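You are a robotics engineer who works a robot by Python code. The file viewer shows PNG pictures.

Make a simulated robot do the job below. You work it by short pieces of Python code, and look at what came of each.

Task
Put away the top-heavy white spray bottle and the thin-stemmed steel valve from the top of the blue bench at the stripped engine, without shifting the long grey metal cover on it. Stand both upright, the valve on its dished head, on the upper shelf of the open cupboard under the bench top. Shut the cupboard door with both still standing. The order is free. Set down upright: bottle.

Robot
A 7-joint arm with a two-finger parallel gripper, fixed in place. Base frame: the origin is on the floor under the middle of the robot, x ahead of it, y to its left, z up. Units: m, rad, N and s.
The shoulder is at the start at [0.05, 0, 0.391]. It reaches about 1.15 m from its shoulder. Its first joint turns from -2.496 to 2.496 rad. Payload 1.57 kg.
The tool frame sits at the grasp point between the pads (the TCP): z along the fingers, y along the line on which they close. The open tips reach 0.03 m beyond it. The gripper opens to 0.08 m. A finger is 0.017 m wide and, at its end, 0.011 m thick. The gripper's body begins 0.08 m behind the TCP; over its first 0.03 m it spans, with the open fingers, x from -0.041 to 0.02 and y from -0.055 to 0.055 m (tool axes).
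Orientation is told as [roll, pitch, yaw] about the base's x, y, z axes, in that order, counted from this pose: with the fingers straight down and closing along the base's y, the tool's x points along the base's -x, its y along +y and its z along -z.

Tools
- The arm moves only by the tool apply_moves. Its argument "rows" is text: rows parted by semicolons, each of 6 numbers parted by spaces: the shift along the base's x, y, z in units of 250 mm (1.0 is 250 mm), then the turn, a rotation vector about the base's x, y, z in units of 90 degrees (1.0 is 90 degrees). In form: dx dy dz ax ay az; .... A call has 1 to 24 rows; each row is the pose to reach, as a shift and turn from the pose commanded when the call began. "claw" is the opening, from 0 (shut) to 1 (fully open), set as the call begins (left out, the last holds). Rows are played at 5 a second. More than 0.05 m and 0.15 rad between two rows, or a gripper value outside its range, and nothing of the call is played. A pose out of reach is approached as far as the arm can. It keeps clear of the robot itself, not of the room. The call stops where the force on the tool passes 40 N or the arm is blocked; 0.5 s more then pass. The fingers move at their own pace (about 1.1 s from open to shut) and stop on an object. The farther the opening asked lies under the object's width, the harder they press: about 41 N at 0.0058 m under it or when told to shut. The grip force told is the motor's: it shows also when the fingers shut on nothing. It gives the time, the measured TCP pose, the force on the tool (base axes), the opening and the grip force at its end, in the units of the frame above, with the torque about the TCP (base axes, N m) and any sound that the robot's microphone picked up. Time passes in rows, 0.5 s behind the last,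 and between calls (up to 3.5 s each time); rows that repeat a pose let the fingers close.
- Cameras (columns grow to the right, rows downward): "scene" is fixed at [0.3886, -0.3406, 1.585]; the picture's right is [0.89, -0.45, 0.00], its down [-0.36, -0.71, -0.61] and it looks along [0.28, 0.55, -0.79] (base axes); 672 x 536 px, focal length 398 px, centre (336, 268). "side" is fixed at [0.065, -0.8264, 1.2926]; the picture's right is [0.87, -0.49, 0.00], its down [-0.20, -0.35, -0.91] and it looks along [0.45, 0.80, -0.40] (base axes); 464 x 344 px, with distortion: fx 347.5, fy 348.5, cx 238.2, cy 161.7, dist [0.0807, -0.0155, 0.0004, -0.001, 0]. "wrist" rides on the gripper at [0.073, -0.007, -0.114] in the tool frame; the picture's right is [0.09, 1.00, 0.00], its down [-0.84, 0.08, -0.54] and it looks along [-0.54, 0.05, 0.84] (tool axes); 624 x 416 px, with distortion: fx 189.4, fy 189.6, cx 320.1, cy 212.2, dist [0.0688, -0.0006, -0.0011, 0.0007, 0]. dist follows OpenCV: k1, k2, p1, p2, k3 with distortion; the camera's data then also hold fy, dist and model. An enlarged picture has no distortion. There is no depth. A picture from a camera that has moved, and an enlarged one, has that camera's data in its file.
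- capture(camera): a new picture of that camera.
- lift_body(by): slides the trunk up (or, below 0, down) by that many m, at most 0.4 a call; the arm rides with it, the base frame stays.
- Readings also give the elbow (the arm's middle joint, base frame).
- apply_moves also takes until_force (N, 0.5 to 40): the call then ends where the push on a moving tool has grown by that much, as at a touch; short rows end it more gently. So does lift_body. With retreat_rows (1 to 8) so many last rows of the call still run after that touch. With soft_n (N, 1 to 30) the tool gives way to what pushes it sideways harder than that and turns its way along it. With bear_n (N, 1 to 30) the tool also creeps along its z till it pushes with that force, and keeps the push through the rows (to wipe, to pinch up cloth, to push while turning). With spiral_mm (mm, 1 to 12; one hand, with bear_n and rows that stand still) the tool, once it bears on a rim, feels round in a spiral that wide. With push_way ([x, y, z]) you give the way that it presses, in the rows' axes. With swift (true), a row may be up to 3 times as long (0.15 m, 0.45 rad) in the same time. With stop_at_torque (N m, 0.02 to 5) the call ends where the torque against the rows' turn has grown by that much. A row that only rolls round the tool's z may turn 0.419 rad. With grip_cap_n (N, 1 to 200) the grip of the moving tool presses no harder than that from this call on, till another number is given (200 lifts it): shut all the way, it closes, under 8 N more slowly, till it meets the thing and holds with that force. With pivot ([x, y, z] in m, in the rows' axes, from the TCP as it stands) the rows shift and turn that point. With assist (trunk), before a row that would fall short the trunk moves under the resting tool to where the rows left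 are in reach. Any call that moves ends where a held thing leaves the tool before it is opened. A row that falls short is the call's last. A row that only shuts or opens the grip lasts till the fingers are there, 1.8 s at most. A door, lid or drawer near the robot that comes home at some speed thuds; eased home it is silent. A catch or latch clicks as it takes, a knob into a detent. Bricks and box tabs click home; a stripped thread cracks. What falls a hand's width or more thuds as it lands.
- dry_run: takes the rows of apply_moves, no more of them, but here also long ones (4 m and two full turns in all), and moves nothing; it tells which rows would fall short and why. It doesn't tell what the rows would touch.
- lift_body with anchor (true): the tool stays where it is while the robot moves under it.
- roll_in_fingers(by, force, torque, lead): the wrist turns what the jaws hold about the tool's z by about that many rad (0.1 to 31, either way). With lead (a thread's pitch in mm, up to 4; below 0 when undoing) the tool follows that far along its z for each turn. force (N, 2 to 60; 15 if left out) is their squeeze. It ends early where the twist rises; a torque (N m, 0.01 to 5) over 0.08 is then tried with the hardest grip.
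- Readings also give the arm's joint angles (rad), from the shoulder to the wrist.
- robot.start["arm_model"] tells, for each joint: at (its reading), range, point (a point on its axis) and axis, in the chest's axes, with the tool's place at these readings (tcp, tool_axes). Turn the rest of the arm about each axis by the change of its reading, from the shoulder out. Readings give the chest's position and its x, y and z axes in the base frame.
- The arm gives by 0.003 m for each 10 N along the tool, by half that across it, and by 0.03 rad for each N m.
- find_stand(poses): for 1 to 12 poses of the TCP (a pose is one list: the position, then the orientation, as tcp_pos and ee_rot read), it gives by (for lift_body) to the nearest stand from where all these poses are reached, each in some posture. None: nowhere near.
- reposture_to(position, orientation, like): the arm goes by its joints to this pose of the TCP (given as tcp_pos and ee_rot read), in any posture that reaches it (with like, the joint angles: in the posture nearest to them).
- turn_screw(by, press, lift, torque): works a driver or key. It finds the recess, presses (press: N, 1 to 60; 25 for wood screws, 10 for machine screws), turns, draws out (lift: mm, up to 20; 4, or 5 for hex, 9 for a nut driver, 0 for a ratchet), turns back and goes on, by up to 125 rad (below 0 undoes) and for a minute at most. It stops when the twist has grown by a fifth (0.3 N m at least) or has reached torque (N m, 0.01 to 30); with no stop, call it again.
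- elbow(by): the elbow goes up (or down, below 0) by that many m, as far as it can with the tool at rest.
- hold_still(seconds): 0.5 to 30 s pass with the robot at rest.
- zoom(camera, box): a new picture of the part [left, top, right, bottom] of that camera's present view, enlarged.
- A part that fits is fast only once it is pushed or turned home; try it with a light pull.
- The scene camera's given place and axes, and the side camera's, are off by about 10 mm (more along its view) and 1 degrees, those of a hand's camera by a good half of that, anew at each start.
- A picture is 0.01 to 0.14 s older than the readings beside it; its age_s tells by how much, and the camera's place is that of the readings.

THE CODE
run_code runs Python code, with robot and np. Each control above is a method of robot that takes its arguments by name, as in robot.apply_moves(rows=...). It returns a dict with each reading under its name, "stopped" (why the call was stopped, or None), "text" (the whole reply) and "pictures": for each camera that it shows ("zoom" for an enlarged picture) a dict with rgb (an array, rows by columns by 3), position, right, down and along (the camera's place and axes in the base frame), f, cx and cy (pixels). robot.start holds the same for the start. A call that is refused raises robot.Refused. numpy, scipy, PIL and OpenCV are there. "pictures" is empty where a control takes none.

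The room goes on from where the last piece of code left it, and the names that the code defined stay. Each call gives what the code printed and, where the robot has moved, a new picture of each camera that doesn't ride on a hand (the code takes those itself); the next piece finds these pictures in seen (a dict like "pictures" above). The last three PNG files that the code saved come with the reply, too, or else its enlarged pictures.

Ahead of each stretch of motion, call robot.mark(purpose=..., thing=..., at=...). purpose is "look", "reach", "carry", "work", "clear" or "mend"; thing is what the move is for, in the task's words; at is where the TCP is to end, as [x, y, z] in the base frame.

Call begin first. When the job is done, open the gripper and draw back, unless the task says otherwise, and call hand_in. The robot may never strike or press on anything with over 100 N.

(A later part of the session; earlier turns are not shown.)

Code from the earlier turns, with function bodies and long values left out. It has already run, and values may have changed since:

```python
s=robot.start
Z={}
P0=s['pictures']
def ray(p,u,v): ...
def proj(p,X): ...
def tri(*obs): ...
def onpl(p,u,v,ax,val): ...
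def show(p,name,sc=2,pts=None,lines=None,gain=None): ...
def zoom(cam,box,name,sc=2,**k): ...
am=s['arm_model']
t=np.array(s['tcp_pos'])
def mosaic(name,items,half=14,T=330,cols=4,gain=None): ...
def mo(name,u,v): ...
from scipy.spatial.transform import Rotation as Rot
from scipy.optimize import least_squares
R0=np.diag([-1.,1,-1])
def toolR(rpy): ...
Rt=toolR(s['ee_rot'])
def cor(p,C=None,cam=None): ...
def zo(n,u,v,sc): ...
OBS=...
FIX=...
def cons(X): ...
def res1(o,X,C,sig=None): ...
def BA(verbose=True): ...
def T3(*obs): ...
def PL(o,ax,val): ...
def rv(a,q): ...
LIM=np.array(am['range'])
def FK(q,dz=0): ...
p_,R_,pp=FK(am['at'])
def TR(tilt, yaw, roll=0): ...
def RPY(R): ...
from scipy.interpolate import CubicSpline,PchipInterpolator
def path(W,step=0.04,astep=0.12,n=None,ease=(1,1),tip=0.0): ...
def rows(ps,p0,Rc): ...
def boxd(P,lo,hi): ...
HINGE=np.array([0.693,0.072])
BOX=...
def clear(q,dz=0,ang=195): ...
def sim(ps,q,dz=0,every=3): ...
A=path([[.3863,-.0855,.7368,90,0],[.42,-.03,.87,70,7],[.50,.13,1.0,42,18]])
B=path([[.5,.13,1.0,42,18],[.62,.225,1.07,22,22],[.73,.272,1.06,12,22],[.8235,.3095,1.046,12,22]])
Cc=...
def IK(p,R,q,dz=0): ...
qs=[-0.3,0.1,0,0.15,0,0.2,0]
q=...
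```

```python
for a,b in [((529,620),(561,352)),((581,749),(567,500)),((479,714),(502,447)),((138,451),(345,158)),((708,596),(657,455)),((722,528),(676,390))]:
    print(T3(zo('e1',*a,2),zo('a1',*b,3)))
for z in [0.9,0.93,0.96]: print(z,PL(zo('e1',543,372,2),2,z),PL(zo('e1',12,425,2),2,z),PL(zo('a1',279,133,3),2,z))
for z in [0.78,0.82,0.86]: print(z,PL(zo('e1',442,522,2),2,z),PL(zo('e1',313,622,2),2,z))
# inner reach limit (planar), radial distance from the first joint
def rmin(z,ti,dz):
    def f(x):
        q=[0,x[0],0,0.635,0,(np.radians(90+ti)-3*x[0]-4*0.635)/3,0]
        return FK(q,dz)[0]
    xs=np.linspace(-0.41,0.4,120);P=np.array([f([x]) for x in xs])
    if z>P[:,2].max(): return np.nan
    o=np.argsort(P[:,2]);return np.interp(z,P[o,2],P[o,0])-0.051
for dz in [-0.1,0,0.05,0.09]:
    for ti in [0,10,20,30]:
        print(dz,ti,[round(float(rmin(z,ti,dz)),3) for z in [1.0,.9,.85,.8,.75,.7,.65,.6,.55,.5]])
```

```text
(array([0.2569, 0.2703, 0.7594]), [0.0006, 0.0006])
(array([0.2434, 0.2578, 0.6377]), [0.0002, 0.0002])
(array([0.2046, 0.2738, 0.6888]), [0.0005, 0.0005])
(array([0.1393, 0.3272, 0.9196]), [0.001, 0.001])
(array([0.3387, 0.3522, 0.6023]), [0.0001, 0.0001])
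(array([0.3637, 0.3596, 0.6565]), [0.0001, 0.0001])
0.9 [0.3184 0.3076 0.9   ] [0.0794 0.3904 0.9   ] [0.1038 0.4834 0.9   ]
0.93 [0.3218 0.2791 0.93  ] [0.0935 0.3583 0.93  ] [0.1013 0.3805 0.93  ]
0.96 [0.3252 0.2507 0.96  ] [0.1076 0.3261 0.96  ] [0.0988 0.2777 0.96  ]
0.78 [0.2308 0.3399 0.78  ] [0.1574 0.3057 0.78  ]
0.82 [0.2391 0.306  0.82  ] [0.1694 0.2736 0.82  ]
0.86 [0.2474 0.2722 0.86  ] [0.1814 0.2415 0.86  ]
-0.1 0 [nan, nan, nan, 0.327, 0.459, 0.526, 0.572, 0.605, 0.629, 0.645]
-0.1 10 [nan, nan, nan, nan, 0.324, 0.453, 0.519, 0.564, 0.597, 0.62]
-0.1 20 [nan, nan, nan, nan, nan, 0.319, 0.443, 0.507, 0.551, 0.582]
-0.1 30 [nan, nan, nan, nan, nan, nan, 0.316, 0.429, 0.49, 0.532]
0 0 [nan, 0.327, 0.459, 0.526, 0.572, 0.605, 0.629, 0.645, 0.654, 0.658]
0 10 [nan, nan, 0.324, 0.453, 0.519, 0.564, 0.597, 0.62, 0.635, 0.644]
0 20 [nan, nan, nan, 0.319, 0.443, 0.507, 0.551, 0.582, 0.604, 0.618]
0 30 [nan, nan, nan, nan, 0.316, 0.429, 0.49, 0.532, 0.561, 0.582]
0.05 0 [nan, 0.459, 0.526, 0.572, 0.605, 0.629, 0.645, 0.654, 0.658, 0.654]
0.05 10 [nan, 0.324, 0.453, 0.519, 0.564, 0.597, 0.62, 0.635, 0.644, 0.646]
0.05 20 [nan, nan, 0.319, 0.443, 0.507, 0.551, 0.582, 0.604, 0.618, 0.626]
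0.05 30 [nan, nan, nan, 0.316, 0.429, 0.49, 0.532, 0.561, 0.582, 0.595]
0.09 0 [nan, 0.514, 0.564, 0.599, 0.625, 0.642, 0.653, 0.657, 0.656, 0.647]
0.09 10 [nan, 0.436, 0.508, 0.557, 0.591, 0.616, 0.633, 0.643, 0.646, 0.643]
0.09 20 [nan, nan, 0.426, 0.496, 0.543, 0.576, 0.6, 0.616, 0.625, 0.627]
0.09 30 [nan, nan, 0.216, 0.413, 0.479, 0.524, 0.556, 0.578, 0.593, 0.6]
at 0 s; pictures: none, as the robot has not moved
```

```python
ax=np.array(am['axis']);ax=ax/np.linalg.norm(ax,axis=1)[:,None]
def alongline(o,c,a):
    O,d=ray(cor(o[0]),o[1],o[2]); x=np.linalg.lstsq(np.stack([a,-d],1),O-c,rcond=None)[0]; return round(x[0],4),round(np.linalg.norm(c+a*x[0]-O-d*x[1]),4)
for i,uv,a in [(6,(264,648),3),(7,(286,543),3),(8,(362,429),3),(9,(481,324),3),(11,(724,167),5),(12,(858,187),5),(13,(935,271),5)]:
    print(i,alongline(zo('a1',*uv,3),pp[i],ax[a]))
for uv in [(232,245),(350,345),(432,260),(320,150)]:
    print(Rt.T@(PL(zo('a2',*uv,3),1,-0.0925)-t))
print(robot.find_stand(poses=[[.8235,.3095,1.046,*RPY(TR(8,22))],[.81,.304,1.08,*RPY(TR(8,22))]])['text'])
for ti in [18,20,22,25]: print(ti,robot.find_stand(poses=[[.893,.189,.94,*RPY(TR(ti,12.6))],[.885,.187,.96,*RPY(TR(ti,12.6))]])['text'])
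```

```text
6 (np.float64(-0.0596), np.float64(0.0002))
7 (np.float64(-0.0583), np.float64(0.0015))
8 (np.float64(-0.0574), np.float64(0.002))
9 (np.float64(-0.0549), np.float64(0.0022))
11 (np.float64(-0.0563), np.float64(0.0007))
12 (np.float64(-0.0566), np.float64(0.0008))
13 (np.float64(-0.0526), np.float64(0.0005))
[ 0.09690695 -0.0069031  -0.1381    ]
[ 0.07610696 -0.0069239  -0.1111    ]
[ 0.05880697 -0.0069412  -0.1245    ]
[ 0.07870696 -0.0069213  -0.153     ]
by: None
18 by: None
20 by: None
22 by: None
25 by: None
at 0 s; pictures: scene, side
```

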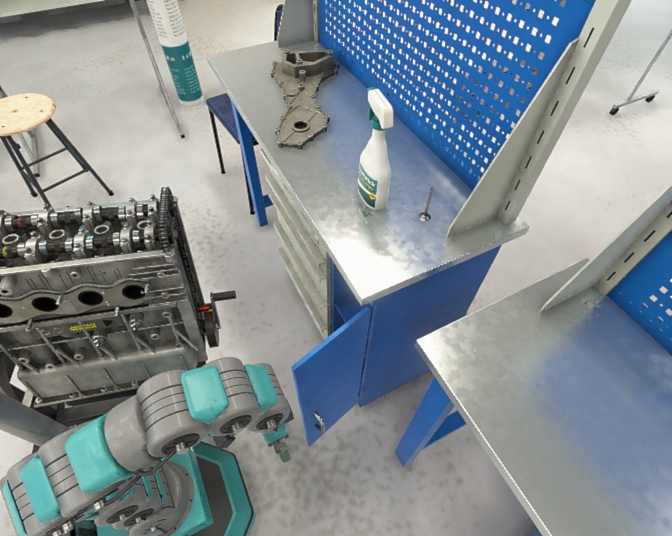

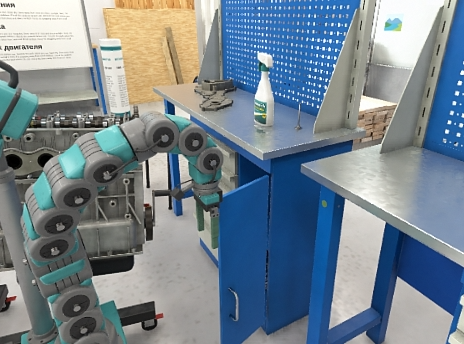

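```python
print(robot.find_stand(poses=[[*t,0,0,0]]))
for ti in [1,4,8]:
  for z in [1.046,1.02,1.0,0.97]:
    print('bottle',ti,z,robot.find_stand(poses=[[.8235,.3095,z,*RPY(TR(ti,22))]])['text'])
for ti in [5,10,15,20]:
  for z in [.94,.9]:
    print('valve',ti,z,robot.find_stand(poses=[[.893,.189,z,*RPY(TR(ti,12.6))]])['text'])
D=np.array([0,0,0.09])
for ti in [4,8]:
    ps=[(np.array([.5,.13,1.0])-D,TR(42,18)),(np.array([.72,.27,1.05])-D,TR(ti,22)),(np.array([.8235,.3095,1.046])-D,TR(ti,22)),(np.array([.81,.304,1.08])-D,TR(ti,22))]
    print(ti,robot.dry_run(rows=rows(ps,t,Rt))['text'])
for ti in [15,18,20,22,25]:
    ps=[(np.array([.5,.13,1.0])-D,TR(42,18)),(np.array([.75,.16,.96])-D,TR(ti,12.6)),(np.array([.893,.189,.94])-D,TR(ti,12.6)),(np.array([.885,.187,.96])-D,TR(ti,12.6))]
    print(ti,robot.dry_run(rows=rows(ps,t,Rt))['text'])
```

```text
{'stopped': None, 'text': 'by: 0.0', 'by': 0.0, 'pictures': {}}
bottle 1 1.046 by: None
bottle 1 1.02 by: 0.0
bottle 1 1.0 by: 0.0
bottle 1 0.97 by: 0.0
bottle 4 1.046 by: None
bottle 4 1.02 by: None
bottle 4 1.0 by: 0.0
bottle 4 0.97 by: 0.0
bottle 8 1.046 by: None
bottle 8 1.02 by: None
bottle 8 1.0 by: None
bottle 8 0.97 by: 0.0
valve 5 0.94 by: 0.0
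valve 5 0.9 by: 0.0
valve 10 0.94 by: 0.0
valve 10 0.9 by: 0.0
valve 15 0.94 by: None
valve 15 0.9 by: 0.0
valve 20 0.94 by: None
valve 20 0.9 by: None
4 every row is in reach
8 every row is in reach
15 every row is in reach
18 every row is in reach
20 every row is in reach
22 every row is in reach
25 every row is in reach
at 0 s; pictures: scene, side
```

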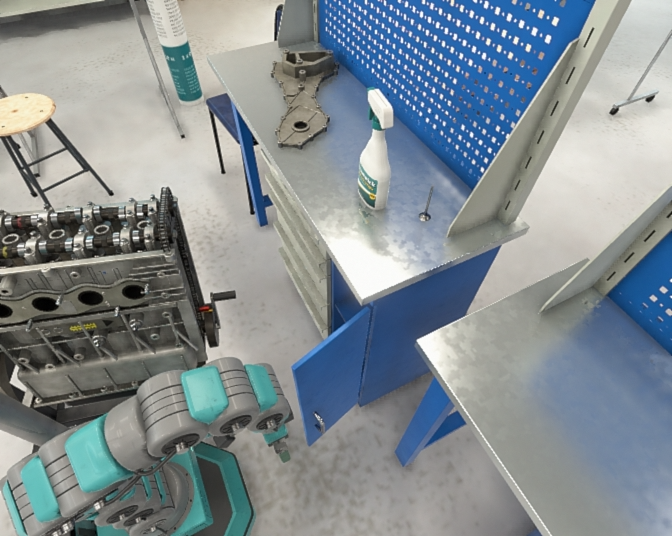

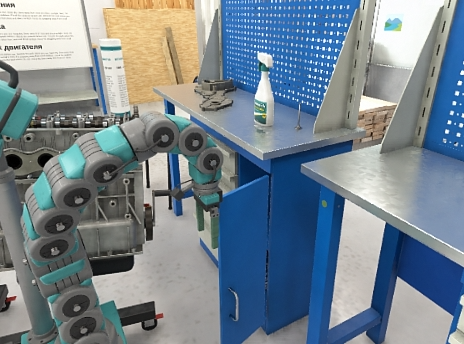

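```python
BOX.pop('eng',None)
NECK=np.array([.8235,.3095,1.046])
def bottle_pts():
    P=[]
    for z,a,b in [(.857,.048,.029),(.88,.051,.031),(.91,.051,.031),(.935,.051,.031),(.96,.051,.031),(.985,.04,.026),(1.01,.026,.02)]:
        for th in np.linspace(0,2*np.pi,16,endpoint=False): P.append([b*np.sign(np.cos(th))*abs(np.cos(th))**.8,a*np.sign(np.sin(th))*abs(np.sin(th))**.8,z])
    for x in (-.013,.013):
        for y,z in [(-.036,1.083),(-.033,1.105),(-.028,1.125),(0,1.127),(.03,1.127),(.058,1.127),(.058,1.108),(.045,1.08),(.045,1.057)]: P.append([x,y,z])
    P=np.array(P)@rv([0,0,1],np.radians(-6.7)).T; P[:,:2]+=NECK[:2]; return P
HELD=None
def clear(q,dz=0,ang=195,n=3):
    p,R,pts=FK(q,dz)
    S=[(x,0.068) for x in pts[1:10]]+[(x,0.058) for x in pts[10:14]]+[(pts[14],0.04)]
    S+=[(p+R@np.array(a),r) for a,r in [([.08,-.007,-.128],.022),([-.025,0,-.115],.022),([0,.042,-.09],.018),([0,-.042,-.09],.018),([0,HW,.022],.01),([0,-HW,.022],.01)]]
    if HELD is not None: S+=[(p+R@a,0) for a in HELD]
    C=np.array([x for x,r in S]);r=np.array([r for x,r in S]); o={k:(boxd(C,*b)-r) for k,b in BOX.items()}
    Cd=(C-np.r_[HINGE,0])@rv([0,0,1],np.radians(ang)); o['door']=boxd(Cd,[0,-.012,.06],[.232,0,.757])-r
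    Ce=(C-[.325,.24,0])@rv([0,0,1],np.radians(-19)); o['eng']=boxd(Ce,[-.6,0,.3],[0,.3,1.0])-r
    o['crank']=boxd(C,[.33,.31,.48],[.43,.39,.67])-r
    k=sorted(o,key=lambda k:o[k].min())[:n]
    return [(a,int(o[a].argmin()),round(float(o[a].min()),3)) for a in k]
TB=8;HW=0.02
HELD=(bottle_pts()-NECK)@TR(TB,22)
dz=0.085;D=np.array([0,0,dz])
WC=[[*NECK,TB,22],[.812,.305,1.078,TB,22],[.66,.262,1.08,TB,23],[.585,.238,1.04,TB,24],[.575,.235,.90,TB,24],[.605,.24,.765,TB,23],[.645,.235,.68,TB,19],[.69,.22,.645,TB,14],[.83,.212,.64,TB,8]]
Cc=path(WC);print(len(Cc))
q,e=IK(NECK,TR(TB,22),[-0.38,.2,0,.1,0,.2,0],dz)
q=sim(Cc,q,dz,every=1)
ps=[(np.array([.5,.13,1.0]),TR(42,18)),(NECK,TR(TB,22))]+Cc[2:-2]
print(robot.dry_run(rows=rows([(p-D,R) for p,R in ps][:24],t,Rt))['text'])
```

```text
24
0 [0.821 0.308 1.059] [-0.38  0.24  0.    0.08  0.01  0.22 -0.01] 0.0 [0.38 0.13 0.99] [('top', 30, 0.013), ('lw', 28, 0.04), ('eng', 8, 0.054)]
1 [0.807 0.303 1.078] [-0.38  0.23  0.    0.08  0.01  0.24 -0.01] 0.0 [0.37 0.13 1.  ] [('top', 30, 0.032), ('eng', 8, 0.053), ('lw', 28, 0.059)]
2 [0.769 0.292 1.079] [-0.38  0.17 -0.    0.16  0.01  0.19 -0.  ] 0.0001 [0.33 0.11 1.03] [('top', 22, 0.033), ('lw', 21, 0.06), ('eng', 8, 0.064)]
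3 [0.732 0.282 1.08 ] [-0.39  0.12 -0.    0.22  0.01  0.16 -0.  ] 0.0 [0.28 0.1  1.05] [('top', 22, 0.034), ('lw', 21, 0.061), ('rail', 27, 0.061)]
4 [0.694 0.272 1.08 ] [-0.39  0.08 -0.01  0.27  0.01  0.13 -0.  ] 0.0 [0.24 0.08 1.07] [('top', 22, 0.034), ('lw', 22, 0.061), ('rail', 24, 0.061)]
5 [0.656 0.261 1.08 ] [-0.4   0.04 -0.01  0.31  0.01  0.12 -0.  ] 0.0 [0.21 0.07 1.08] [('top', 22, 0.034), ('rail', 21, 0.062), ('lw', 22, 0.067)]
6 [0.621 0.25  1.07 ] [-0.41 -0.   -0.    0.36  0.01  0.1  -0.01] 0.0 [0.17 0.05 1.08] [('top', 21, 0.024), ('rail', 21, 0.068), ('lw', 22, 0.082)]
7 [0.59  0.24  1.049] [-0.42 -0.04 -0.    0.41  0.01  0.07 -0.01] 0.0 [0.14 0.04 1.08] [('top', 21, 0.032), ('eng', 12, 0.079), ('rail', 21, 0.082)]
8 [0.581 0.237 1.012] [-0.42 -0.05 -0.    0.45  0.01  0.02 -0.01] 0.0 [0.13 0.04 1.07] [('top', 37, 0.04), ('eng', 12, 0.058), ('rail', 37, 0.086)]
9 [0.577 0.236 0.973] [-0.42 -0.06 -0.    0.49  0.01 -0.02 -0.01] 0.0 [0.13 0.04 1.06] [('top', 53, 0.043), ('eng', 12, 0.05), ('draw', 22, 0.084)]
10 [0.576 0.235 0.934] [-0.42 -0.06 -0.    0.53  0.01 -0.07 -0.01] 0.0 [0.14 0.04 1.04] [('top', 85, 0.045), ('eng', 12, 0.049), ('draw', 38, 0.082)]
11 [0.575 0.235 0.895] [-0.42 -0.06  0.    0.56  0.01 -0.11 -0.01] 0.0 [0.15 0.04 1.03] [('eng', 12, 0.049), ('top', 19, 0.049), ('draw', 54, 0.083)]
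12 [0.579 0.236 0.856] [-0.42 -0.05  0.    0.58  0.01 -0.16 -0.01] 0.0 [0.16 0.05 1.02] [('top', 19, 0.034), ('eng', 12, 0.05), ('draw', 86, 0.078)]
13 [0.589 0.238 0.818] [-0.42 -0.03 -0.    0.6   0.01 -0.21 -0.01] 0.0 [0.19 0.06 1.  ] [('top', 19, 0.028), ('eng', 12, 0.053), ('rail', 19, 0.069)]
14 [0.6   0.24  0.781] [-0.42 -0.   -0.    0.62  0.02 -0.25 -0.01] 0.0 [0.21 0.07 0.99] [('top', 147, 0.033), ('eng', 11, 0.054), ('rail', 19, 0.058)]
15 [0.612 0.24  0.744] [-0.41  0.03 -0.    0.63  0.02 -0.29 -0.01] 0.0 [0.24 0.08 0.97] [('top', 146, 0.02), ('rail', 19, 0.05), ('draw', 87, 0.05)]
16 [0.627 0.238 0.708] [-0.41  0.06 -0.01  0.63  0.06 -0.33 -0.01] 0.0 [0.27 0.1  0.94] [('draw', 147, 0.033), ('top', 146, 0.041), ('rail', 146, 0.047)]
17 [0.649 0.234 0.676] [-0.41  0.09 -0.01  0.62  0.1  -0.35 -0.02] 0.0 [0.3  0.11 0.92] [('rail', 146, 0.025), ('draw', 147, 0.029), ('lw', 146, 0.039)]
18 [0.676 0.223 0.65 ] [-0.4   0.13 -0.01  0.61  0.15 -0.37 -0.04] 0.0 [0.32 0.12 0.9 ] [('lw', 147, 0.024), ('rail', 146, 0.033), ('draw', 138, 0.035)]
19 [0.713 0.217 0.643] [-0.39  0.16 -0.01  0.57  0.2  -0.35 -0.06] 0.0 [0.35 0.13 0.89] [('lw', 138, 0.023), ('rail', 136, 0.039), ('draw', 138, 0.041)]
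20 [0.752 0.214 0.641] [-0.37  0.18 -0.02  0.53  0.24 -0.32 -0.08] 0.0 [0.37 0.13 0.87] [('lw', 138, 0.027), ('draw', 138, 0.045), ('rail', 134, 0.048)]
21 [0.791 0.213 0.64 ] [-0.34  0.21 -0.02  0.49  0.27 -0.3  -0.11] 0.0 [0.4  0.13 0.86] [('lw', 138, 0.028), ('draw', 138, 0.046), ('rw', 17, 0.053)]
22 [0.818 0.212 0.64 ] [-0.33  0.23 -0.02  0.46  0.28 -0.28 -0.13] 0.0 [0.41 0.13 0.85] [('lw', 138, 0.029), ('draw', 138, 0.047), ('rw', 17, 0.053)]
23 [0.83  0.212 0.64 ] [-0.32  0.24 -0.02  0.45  0.28 -0.27 -0.14] 0.0 [0.42 0.13 0.85] [('lw', 138, 0.029), ('draw', 138, 0.047), ('rw', 17, 0.053)]
every row is in reach
at 0 s; pictures: scene, side
```

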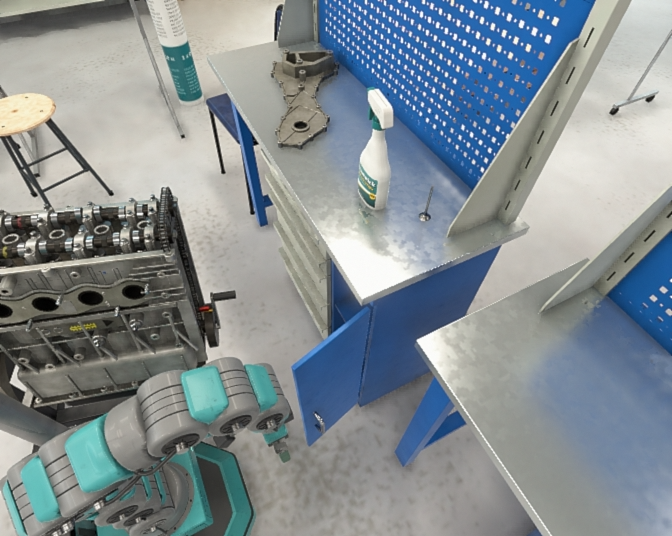

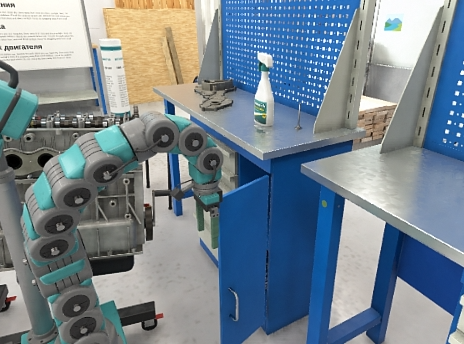

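```python
ST=dict(s)
def upd(r):
    ST.update({k:v for k,v in r.items() if k!='pictures'}); print(r['text']); return r
def cur(): return np.array(ST['tcp_pos']),toolR(ST['ee_rot'])
CMD=[t.copy(),Rt.copy()]
def go(ps,**k):
    r=robot.apply_moves(rows=rows(ps,*CMD),**k); upd(r)
    if r['stopped']: CMD[:]=cur(); print('STOPPED',r['stopped'])
    else: CMD[:]=[ps[-1][0].copy(),ps[-1][1].copy()]
    p,R=cur(); print('err',(p-ps[-1][0]).round(4),Rot.from_matrix(R@ps[-1][1].T).as_rotvec().round(4))
    return r
def cap(cam,name,sc=2,**k):
    p=robot.capture(camera=cam)['pictures'][cam];p['cam']=cam;Z[name]=p;show(cor(p),name,sc,**k);return p
def zoom(cam,box,name,sc=2,**k):
    p=robot.zoom(camera=cam,box=[int(b) for b in box])['pictures']['zoom'];p['cam']=cam;Z[name]=p;show(cor(p),name,sc,**k);return p
HELD=None;HW=0.04
A=path([[.3863,-.0855,.8218,90,0],[.42,.0,.885,73,8],[.485,.12,.96,52,17]])
sim(A,np.array(am['at']),dz,every=2)
robot.mark(purpose='reach',thing='white spray bottle',at=[float(x) for x in NECK])
upd(robot.lift_body(by=0.085));CMD[:]=cur()
go(A)
cap('wrist','w1',gain=0.7)
```

```text
0 [ 0.39  -0.076  0.83 ] [-0.09 -0.04  0.17  0.34 -0.35  0.62 -0.  ] 0.0 [ 0.14 -0.08  1.08] [('door', 18, 0.095), ('eng', 0, 0.247), ('top', 15, 0.263)]
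2 [ 0.409 -0.026  0.867] [-0.17 -0.05  0.13  0.33 -0.28  0.58  0.01] 0.0 [ 0.12 -0.06  1.09] [('door', 18, 0.095), ('eng', 16, 0.216), ('top', 18, 0.235)]
4 [0.435 0.032 0.907] [-0.26 -0.06  0.09  0.33 -0.21  0.53  0.02] 0.0 [ 0.11 -0.04  1.1 ] [('door', 19, 0.122), ('eng', 16, 0.168), ('top', 19, 0.199)]
6 [0.467 0.091 0.943] [-0.34 -0.05  0.06  0.32 -0.15  0.48  0.03] 0.0 [ 0.11 -0.01  1.1 ] [('eng', 16, 0.131), ('door', 19, 0.16), ('top', 19, 0.165)]
8 [0.485 0.12  0.96 ] [-0.37 -0.05  0.05  0.31 -0.13  0.45  0.04] 0.0 [ 0.11 -0.    1.1 ] [('eng', 16, 0.12), ('top', 19, 0.155), ('door', 19, 0.182)]
time_s: 1.6
tcp_pos: [0.3859, -0.0853, 0.8222]
ee_rot: [0.0, 0.0, 0.001]
force: [1.6, -0.5, 0.8]
ft_torque: [0.0, 0.01, -0.01]
width: 0.08
grasp_force: 0.0
joint angles: [-0.072, -0.03, 0.171, 0.337, -0.358, 0.623, -0.007]
elbow: [0.1448, -0.0843, 1.0793]
trunk travel left (down, up): [-0.196, 0.014]
chest position: [-0.0001, 0.0012, 0.5607]
chest axes: [[1.0, 0.0, -0.0004], [0.0, 1.0, -0.0005], [0.0004, 0.0005, 1.0]]
time_s: 4.4
tcp_pos: [0.4839, 0.1198, 0.9593]
ee_rot: [-0.001, -0.661, 0.298]
force: [-0.4, 0.2, 0.2]
ft_torque: [-0.01, 0.0, 0.02]
width: 0.08
grasp_force: 0.2
joint angles: [-0.356, -0.045, 0.042, 0.312, -0.11, 0.456, 0.026]
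elbow: [0.1147, -0.0025, 1.1022]
joints allow a turn about the tool's z of: [1.92, -3.491]
trunk travel left (down, up): [-0.196, 0.014]
chest position: [-0.0002, 0.0015, 0.5607]
chest axes: [[1.0, 0.0, -0.0002], [0.0, 1.0, -0.0011], [0.0002, 0.0011, 1.0]]
err [-0.0011 -0.0002 -0.0007] [-0.0014  0.0019  0.0007]
at 4 s; pictures: scene, side, w1.png
```

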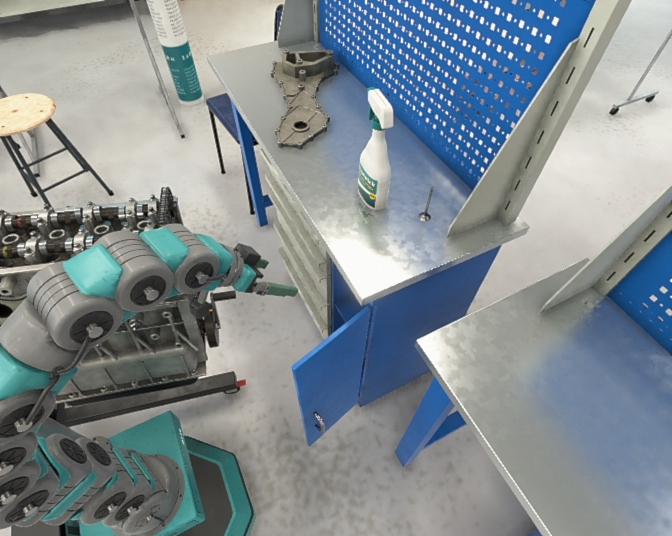

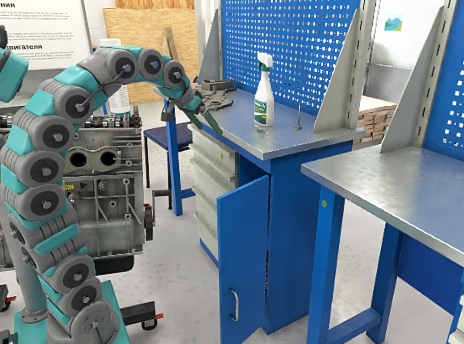

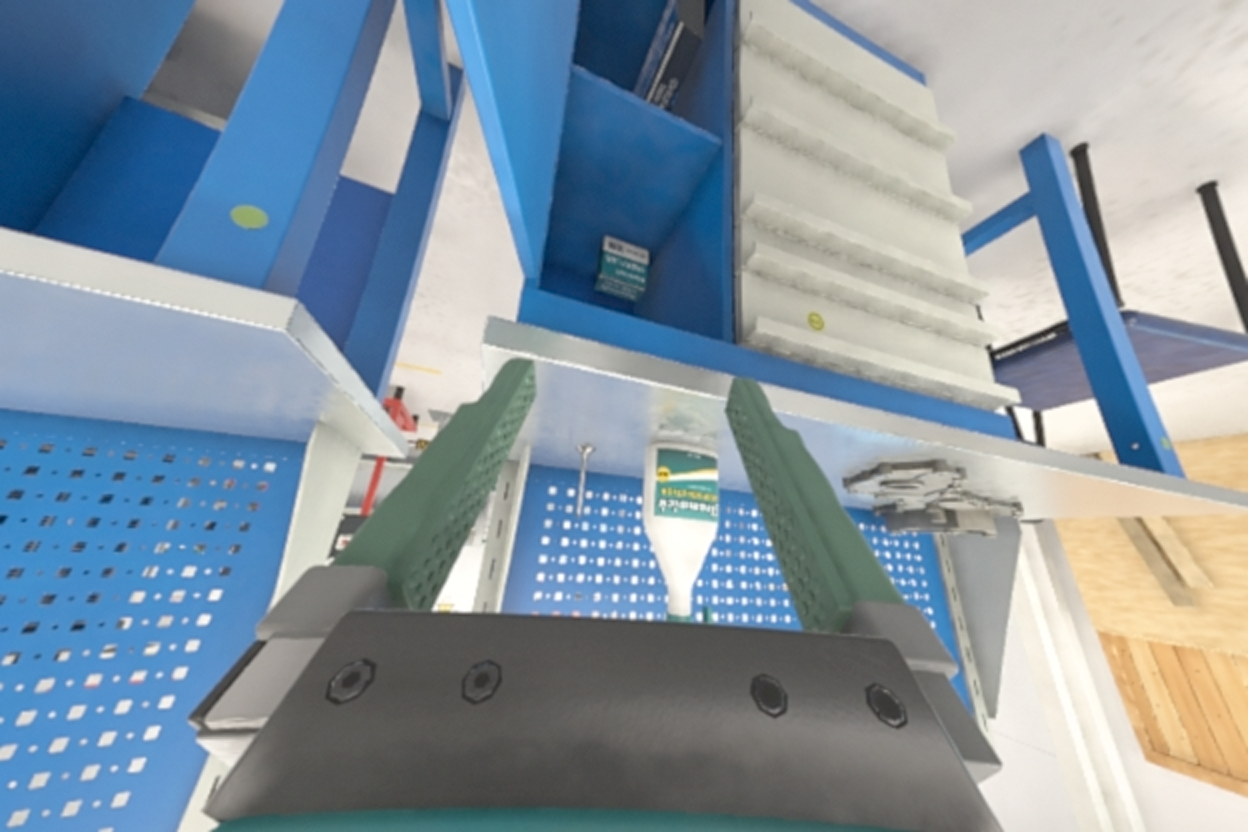

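```python
CUP=[([.7165,.0866,.428],[.7165,.3,.428]),([.7165,.3,.428],[1.08,.3,.428]),([.7165,.0866,.428],[1.08,.0866,.428]),([.6956,.07,.7636],[.6956,.5,.7636]),([.7086,.3,.1],[.7086,.3,.7636]),([.651,.05,.857],[.651,.6,.857])]
zoom('wrist',[225,15,405,195],'w1a',gain=0.6,lines=CUP)
zoom('wrist',[260,205,390,320],'w1b')
p1,R1=cur()
mosaic('m4',[('wrist',243,166),('wrist',146,157),('wrist',360,71),('wrist',517,71),('scene',*proj(cor(P0['scene']),p1+0.025*R1[:,2])[0],22),('side',*proj(cor(P0['side']),p1+0.025*R1[:,2])[0],22),('wrist',265,142),('side',298,127,8)],gain=0.8)
```

```text
at 4 s; pictures: w1a.png, w1b.png, m4.png
```

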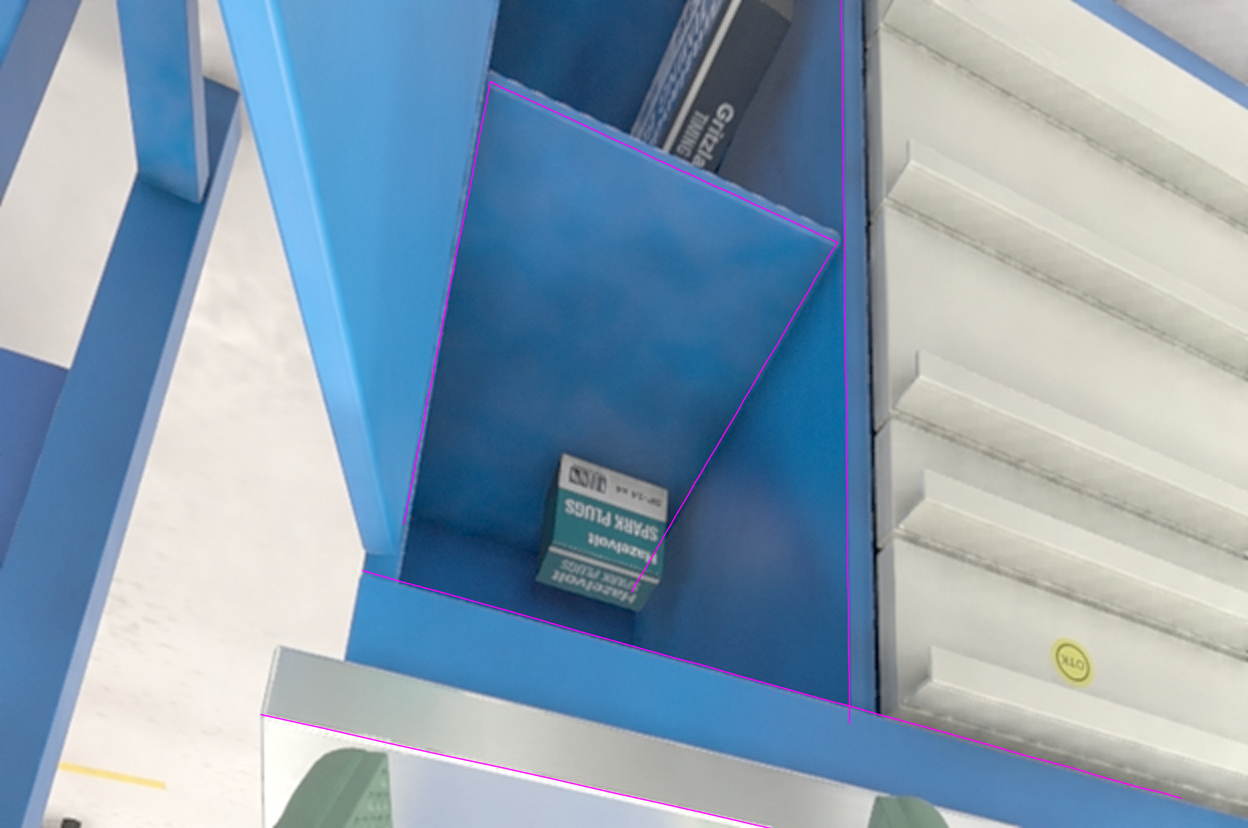

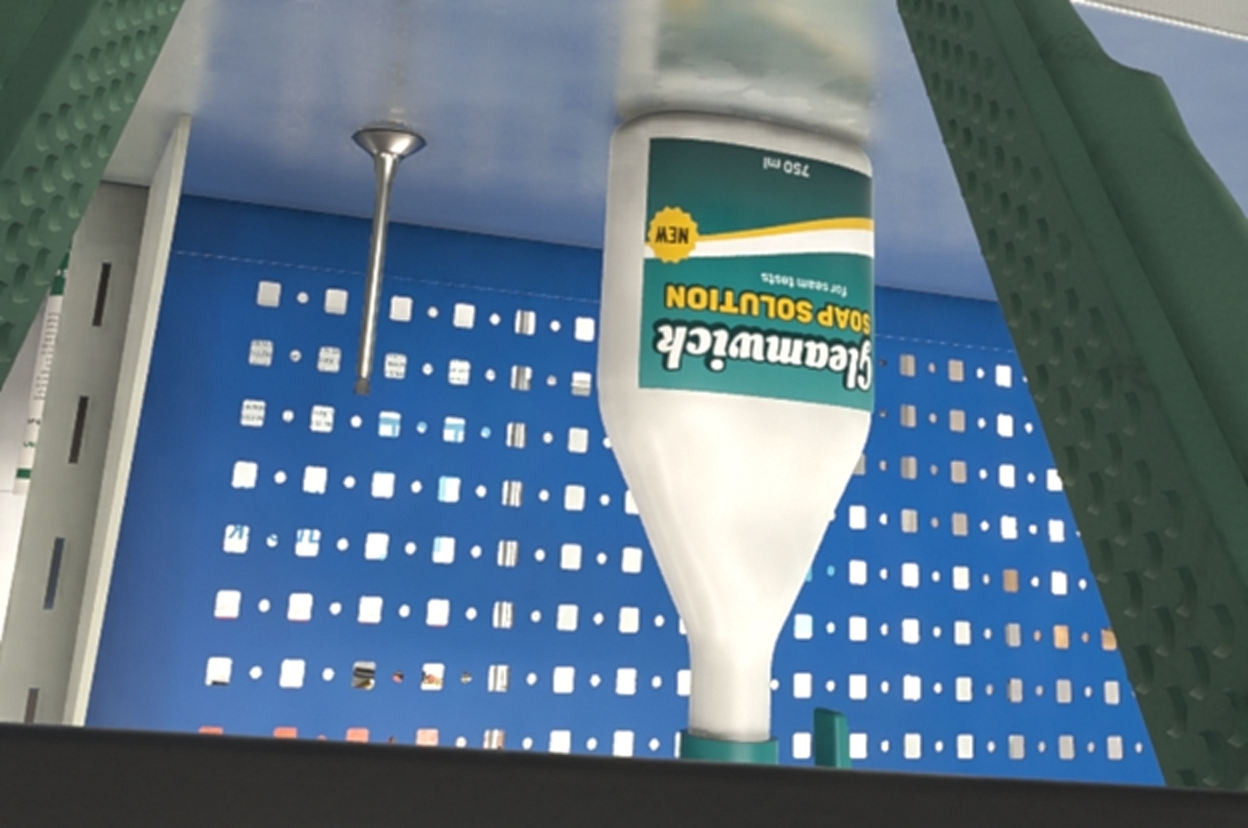

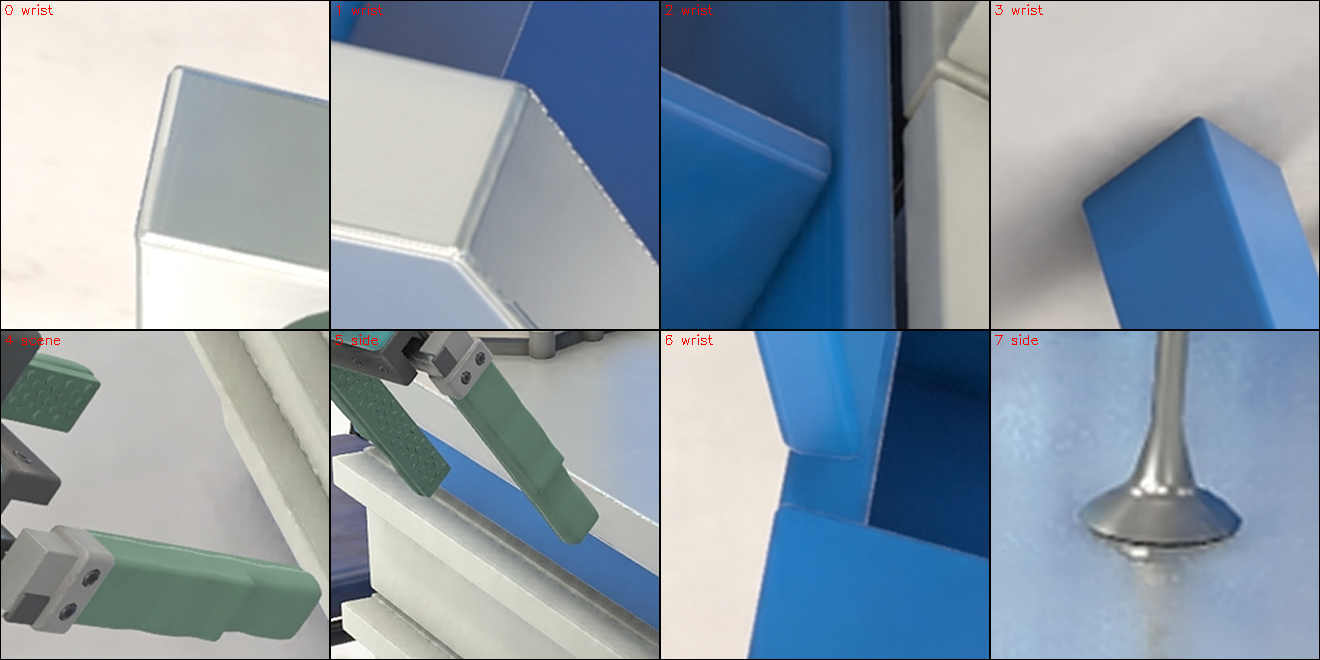

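```python
OBS['c_top'].append(mo('m4',139,235));OBS['c_bot'].append(mo('m4',174,66));OBS['b2_top'].append(mo('m4',455,252))
OBS['legf_a'].append(mo('m4',1198,115));OBS['legf_b'].append(mo('m4',1082,203));OBS['rail'].append(mo('m4',776,505));OBS['door_ht'].append(mo('m4',786,448))
OBS['shelf']=[mo('m4',829,174),mo('m3',250,255),mo('m3',794,248)]
OBS['vtop']=[zo('b3',1149,511,2),(Z['z2'],325,210),zo('w1b',361,393,2)]
OBS['vbase']=[zo('b3',1048,904,2),mo('m4',1160,521),zo('w1b',389,140,2)]
OBS['lab1']=[zo('b3',456,450,2),zo('b2',726,1014,3),zo('w1b',638,387,2)]
OBS['lab2']=[zo('b3',416,795,2),(Z['z2'],199,291),zo('w1b',650,138,2)]
OBS['collar']=[zo('b1',662,612,2),zo('b2',696,434,3),zo('w1b',729,735,2)]
OBS['trig']=[zo('b1',525,526,2),zo('b2',581,446,3),zo('w1b',828,710,2)]
FIX+=[(p1+R1@np.array([0,0.04,0.03]),mo('m4',85,408),0.001),(p1+R1@np.array([0,0.04,0.03]),mo('m4',440,482),0.001)]
X=BA()
print('box',PL(zo('w1a',563,454,2),2,X['shelf'][2]),PL(zo('w1a',668,490,2),2,X['shelf'][2]))
for u,v in [(690,730),(770,735),(692,660),(773,660),(686,630),(783,630),(816,707),(843,712)]:
    o,d=ray(cor(Z['w1b']),u/2,v/2); n=np.array([.9,.43,0]); print((o+d*((X['collar']-o)@n)/(d@n)).round(4))
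```

```text
cost 15.390101818925551
scene [-0.0014 -0.0007  0.02   -0.013   0.0038 -0.0011]
side [-0.0003  0.0083  0.0148  0.0064  0.0017  0.0062]
wrist [ 0.0023 -0.0035  0.0028 -0.0104 -0.0019  0.0007]
c_top [0.6513 0.0498 0.857 ] sd [0.001  0.0008 0.001 ] [0.2, 0.2, 0.2]
c_bot [0.6513 0.0496 0.831 ] sd [0.0011 0.0008 0.001 ] [0.4, 0.1, 0.3]
f_top [0.6567 1.2489 0.857 ] sd [0.0029 0.0071 0.0014] [0.2, 0.3]
b_top [1.1162 0.0476 0.857 ] sd [0.0024 0.0015 0.0014] [0.2, 0.1]
b2_top [ 0.7004 -0.0816  0.8568] sd [0.0012 0.0009 0.0011] [0.2, 0.2, 0.1]
floor_c [ 0.7096  0.0715 -0.0001] sd [0.0024 0.0019 0.0018] [0.2, 0.2, 0.0]
h_top [0.505  0.0202 0.3899] sd [0.0014 0.0013 0.0023] [0.4, 0.1, 0.3]
h_bot [0.5049 0.0203 0.2708] sd [0.0015 0.0013 0.0027] [0.4, 0.1, 0.5]
leg2_a [ 0.7441 -0.1833  0.    ] sd [0.0026 0.0019 0.0019] [0.1, 0.1]
leg2_b [ 0.7436 -0.1249 -0.0001] sd [0.0026 0.0019 0.0019] [0.2, 0.1]
legf_a [0.6991 1.1473 0.0003] sd [0.0032 0.0044 0.0019] [0.2, 0.1, 0.8, 0.4]
legf_b [0.7423 1.1482 0.0001] sd [0.0033 0.0044 0.0019] [0.1, 0.3, 0.8, 0.3]
door_ht [0.6901 0.069  0.7574] sd [0.0013 0.001  0.0013] [0.3, 0.3, 0.5]
rail [0.6957 0.069  0.7646] sd [0.0013 0.001  0.0013] [0.4, 0.5, 0.5]
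shelf [0.7151 0.3021 0.4315] sd [0.0023 0.002  0.003 ] [0.2, 0.1, 0.1]
vtop [0.907  0.1903 0.9586] sd [0.002  0.0013 0.0014] [0.2, 0.1, 0.2]
vbase [0.9068 0.1904 0.8581] sd [0.002  0.0014 0.0015] [0.1, 0.2, 0.1]
lab1 [0.8045 0.2622 0.9571] sd [0.0018 0.0014 0.0013] [0.3, 0.3, 0.4]
lab2 [0.8042 0.2621 0.8702] sd [0.0018 0.0015 0.0014] [0.1, 0.5, 0.3]
collar [0.8246 0.3088 1.0651] sd [0.0019 0.0015 0.0013] [0.1, 0.3, 0.2]
trig [0.8226 0.3469 1.0577] sd [0.002  0.0018 0.0014] [1.0, 1.0, 1.8]
[0.6, 1.5, 1.4, 1.4, 0.9, 0.6, 0.5, 1.5, 1.5]
box [0.941  0.1927 0.4315] [0.9417 0.2819 0.4315]
[0.8301 0.2972 1.0644]
[0.8187 0.3212 1.0641]
[0.8301 0.2972 1.0429]
[0.8184 0.3218 1.0411]
[0.8311 0.295  1.0336]
[0.817  0.3247 1.0315]
[0.8121 0.3348 1.0546]
[0.8083 0.3428 1.0556]
at 4 s; pictures: none, as the robot has not moved
```

```python
TB=10
NECK=np.array([.8246,.3088,1.047]); RB=TR(TB,22)
PRE=NECK-0.07*np.array([np.cos(np.radians(22)),np.sin(np.radians(22)),0])+[0,0,0.002]
B=path([[.485,.12,.96,52,17],[.62,.222,1.035,24,21.5],[*PRE,TB,22]])
sim(B,np.array(ST['joint angles']),dz)
print(robot.dry_run(rows=rows(B+[(NECK,RB),(np.array([.812,.304,1.078]),RB)],*CMD))['text'])
go(B,claw=0.55)
cap('wrist','w2')
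c=proj(cor(Z['w2']),NECK)[0]
zoom('wrist',[c[0]-90,c[1]-60,c[0]+90,c[1]+60],'w2a',pts=[NECK,X['collar']])
zoom('side',[225,47,295,104],'s2',3,pts=[NECK,cur()[0]])
```

```text
0 [0.493 0.128 0.967] [-0.36 -0.04  0.04  0.31 -0.1   0.44  0.03] 0.0 [0.12 0.   1.1 ] [('eng', 16, 0.121), ('top', 19, 0.152), ('door', 19, 0.191)]
3 [0.561 0.185 1.015] [-0.4  -0.02  0.03  0.31 -0.08  0.33  0.03] 0.0 [0.15 0.02 1.1 ] [('eng', 14, 0.129), ('top', 19, 0.147), ('rail', 19, 0.191)]
6 [0.655 0.241 1.041] [-0.42  0.04  0.02  0.29 -0.08  0.21  0.03] 0.0 [0.22 0.06 1.08] [('eng', 10, 0.116), ('top', 18, 0.166), ('rail', 19, 0.194)]
9 [0.749 0.279 1.049] [-0.43  0.13  0.03  0.22 -0.07  0.16  0.02] 0.0 [0.3  0.1  1.04] [('eng', 9, 0.082), ('top', 14, 0.118), ('rail', 14, 0.158)]
10 [0.76  0.283 1.049] [-0.43  0.14  0.03  0.21 -0.07  0.16  0.01] 0.0 [0.31 0.1  1.04] [('eng', 8, 0.078), ('top', 14, 0.115), ('rail', 14, 0.152)]
every row is in reach
time_s: 7.6
tcp_pos: [0.7595, 0.2828, 1.0496]
ee_rot: [-0.007, -1.394, 0.389]
force: [-0.7, -0.3, 0.4]
ft_torque: [-0.01, -0.01, -0.01]
width: 0.0441
grasp_force: 0.0
joint angles: [-0.417, 0.14, 0.021, 0.215, -0.054, 0.157, 0.014]
elbow: [0.3097, 0.0979, 1.0381]
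joints allow a turn about the tool's z of: [3.142, -3.142]
trunk travel left (down, up): [-0.196, 0.014]
chest position: [0.0014, 0.0006, 0.5618]
chest axes: [[1.0, 0.0, -0.0017], [0.0, 1.0, -0.0019], [0.0017, 0.0019, 1.0]]
err [-0.0002  0.0002  0.0006] [-0.002   0.0016 -0.0019]
at 8 s; pictures: scene, side, w2.png, w2a.png, s2.png
```

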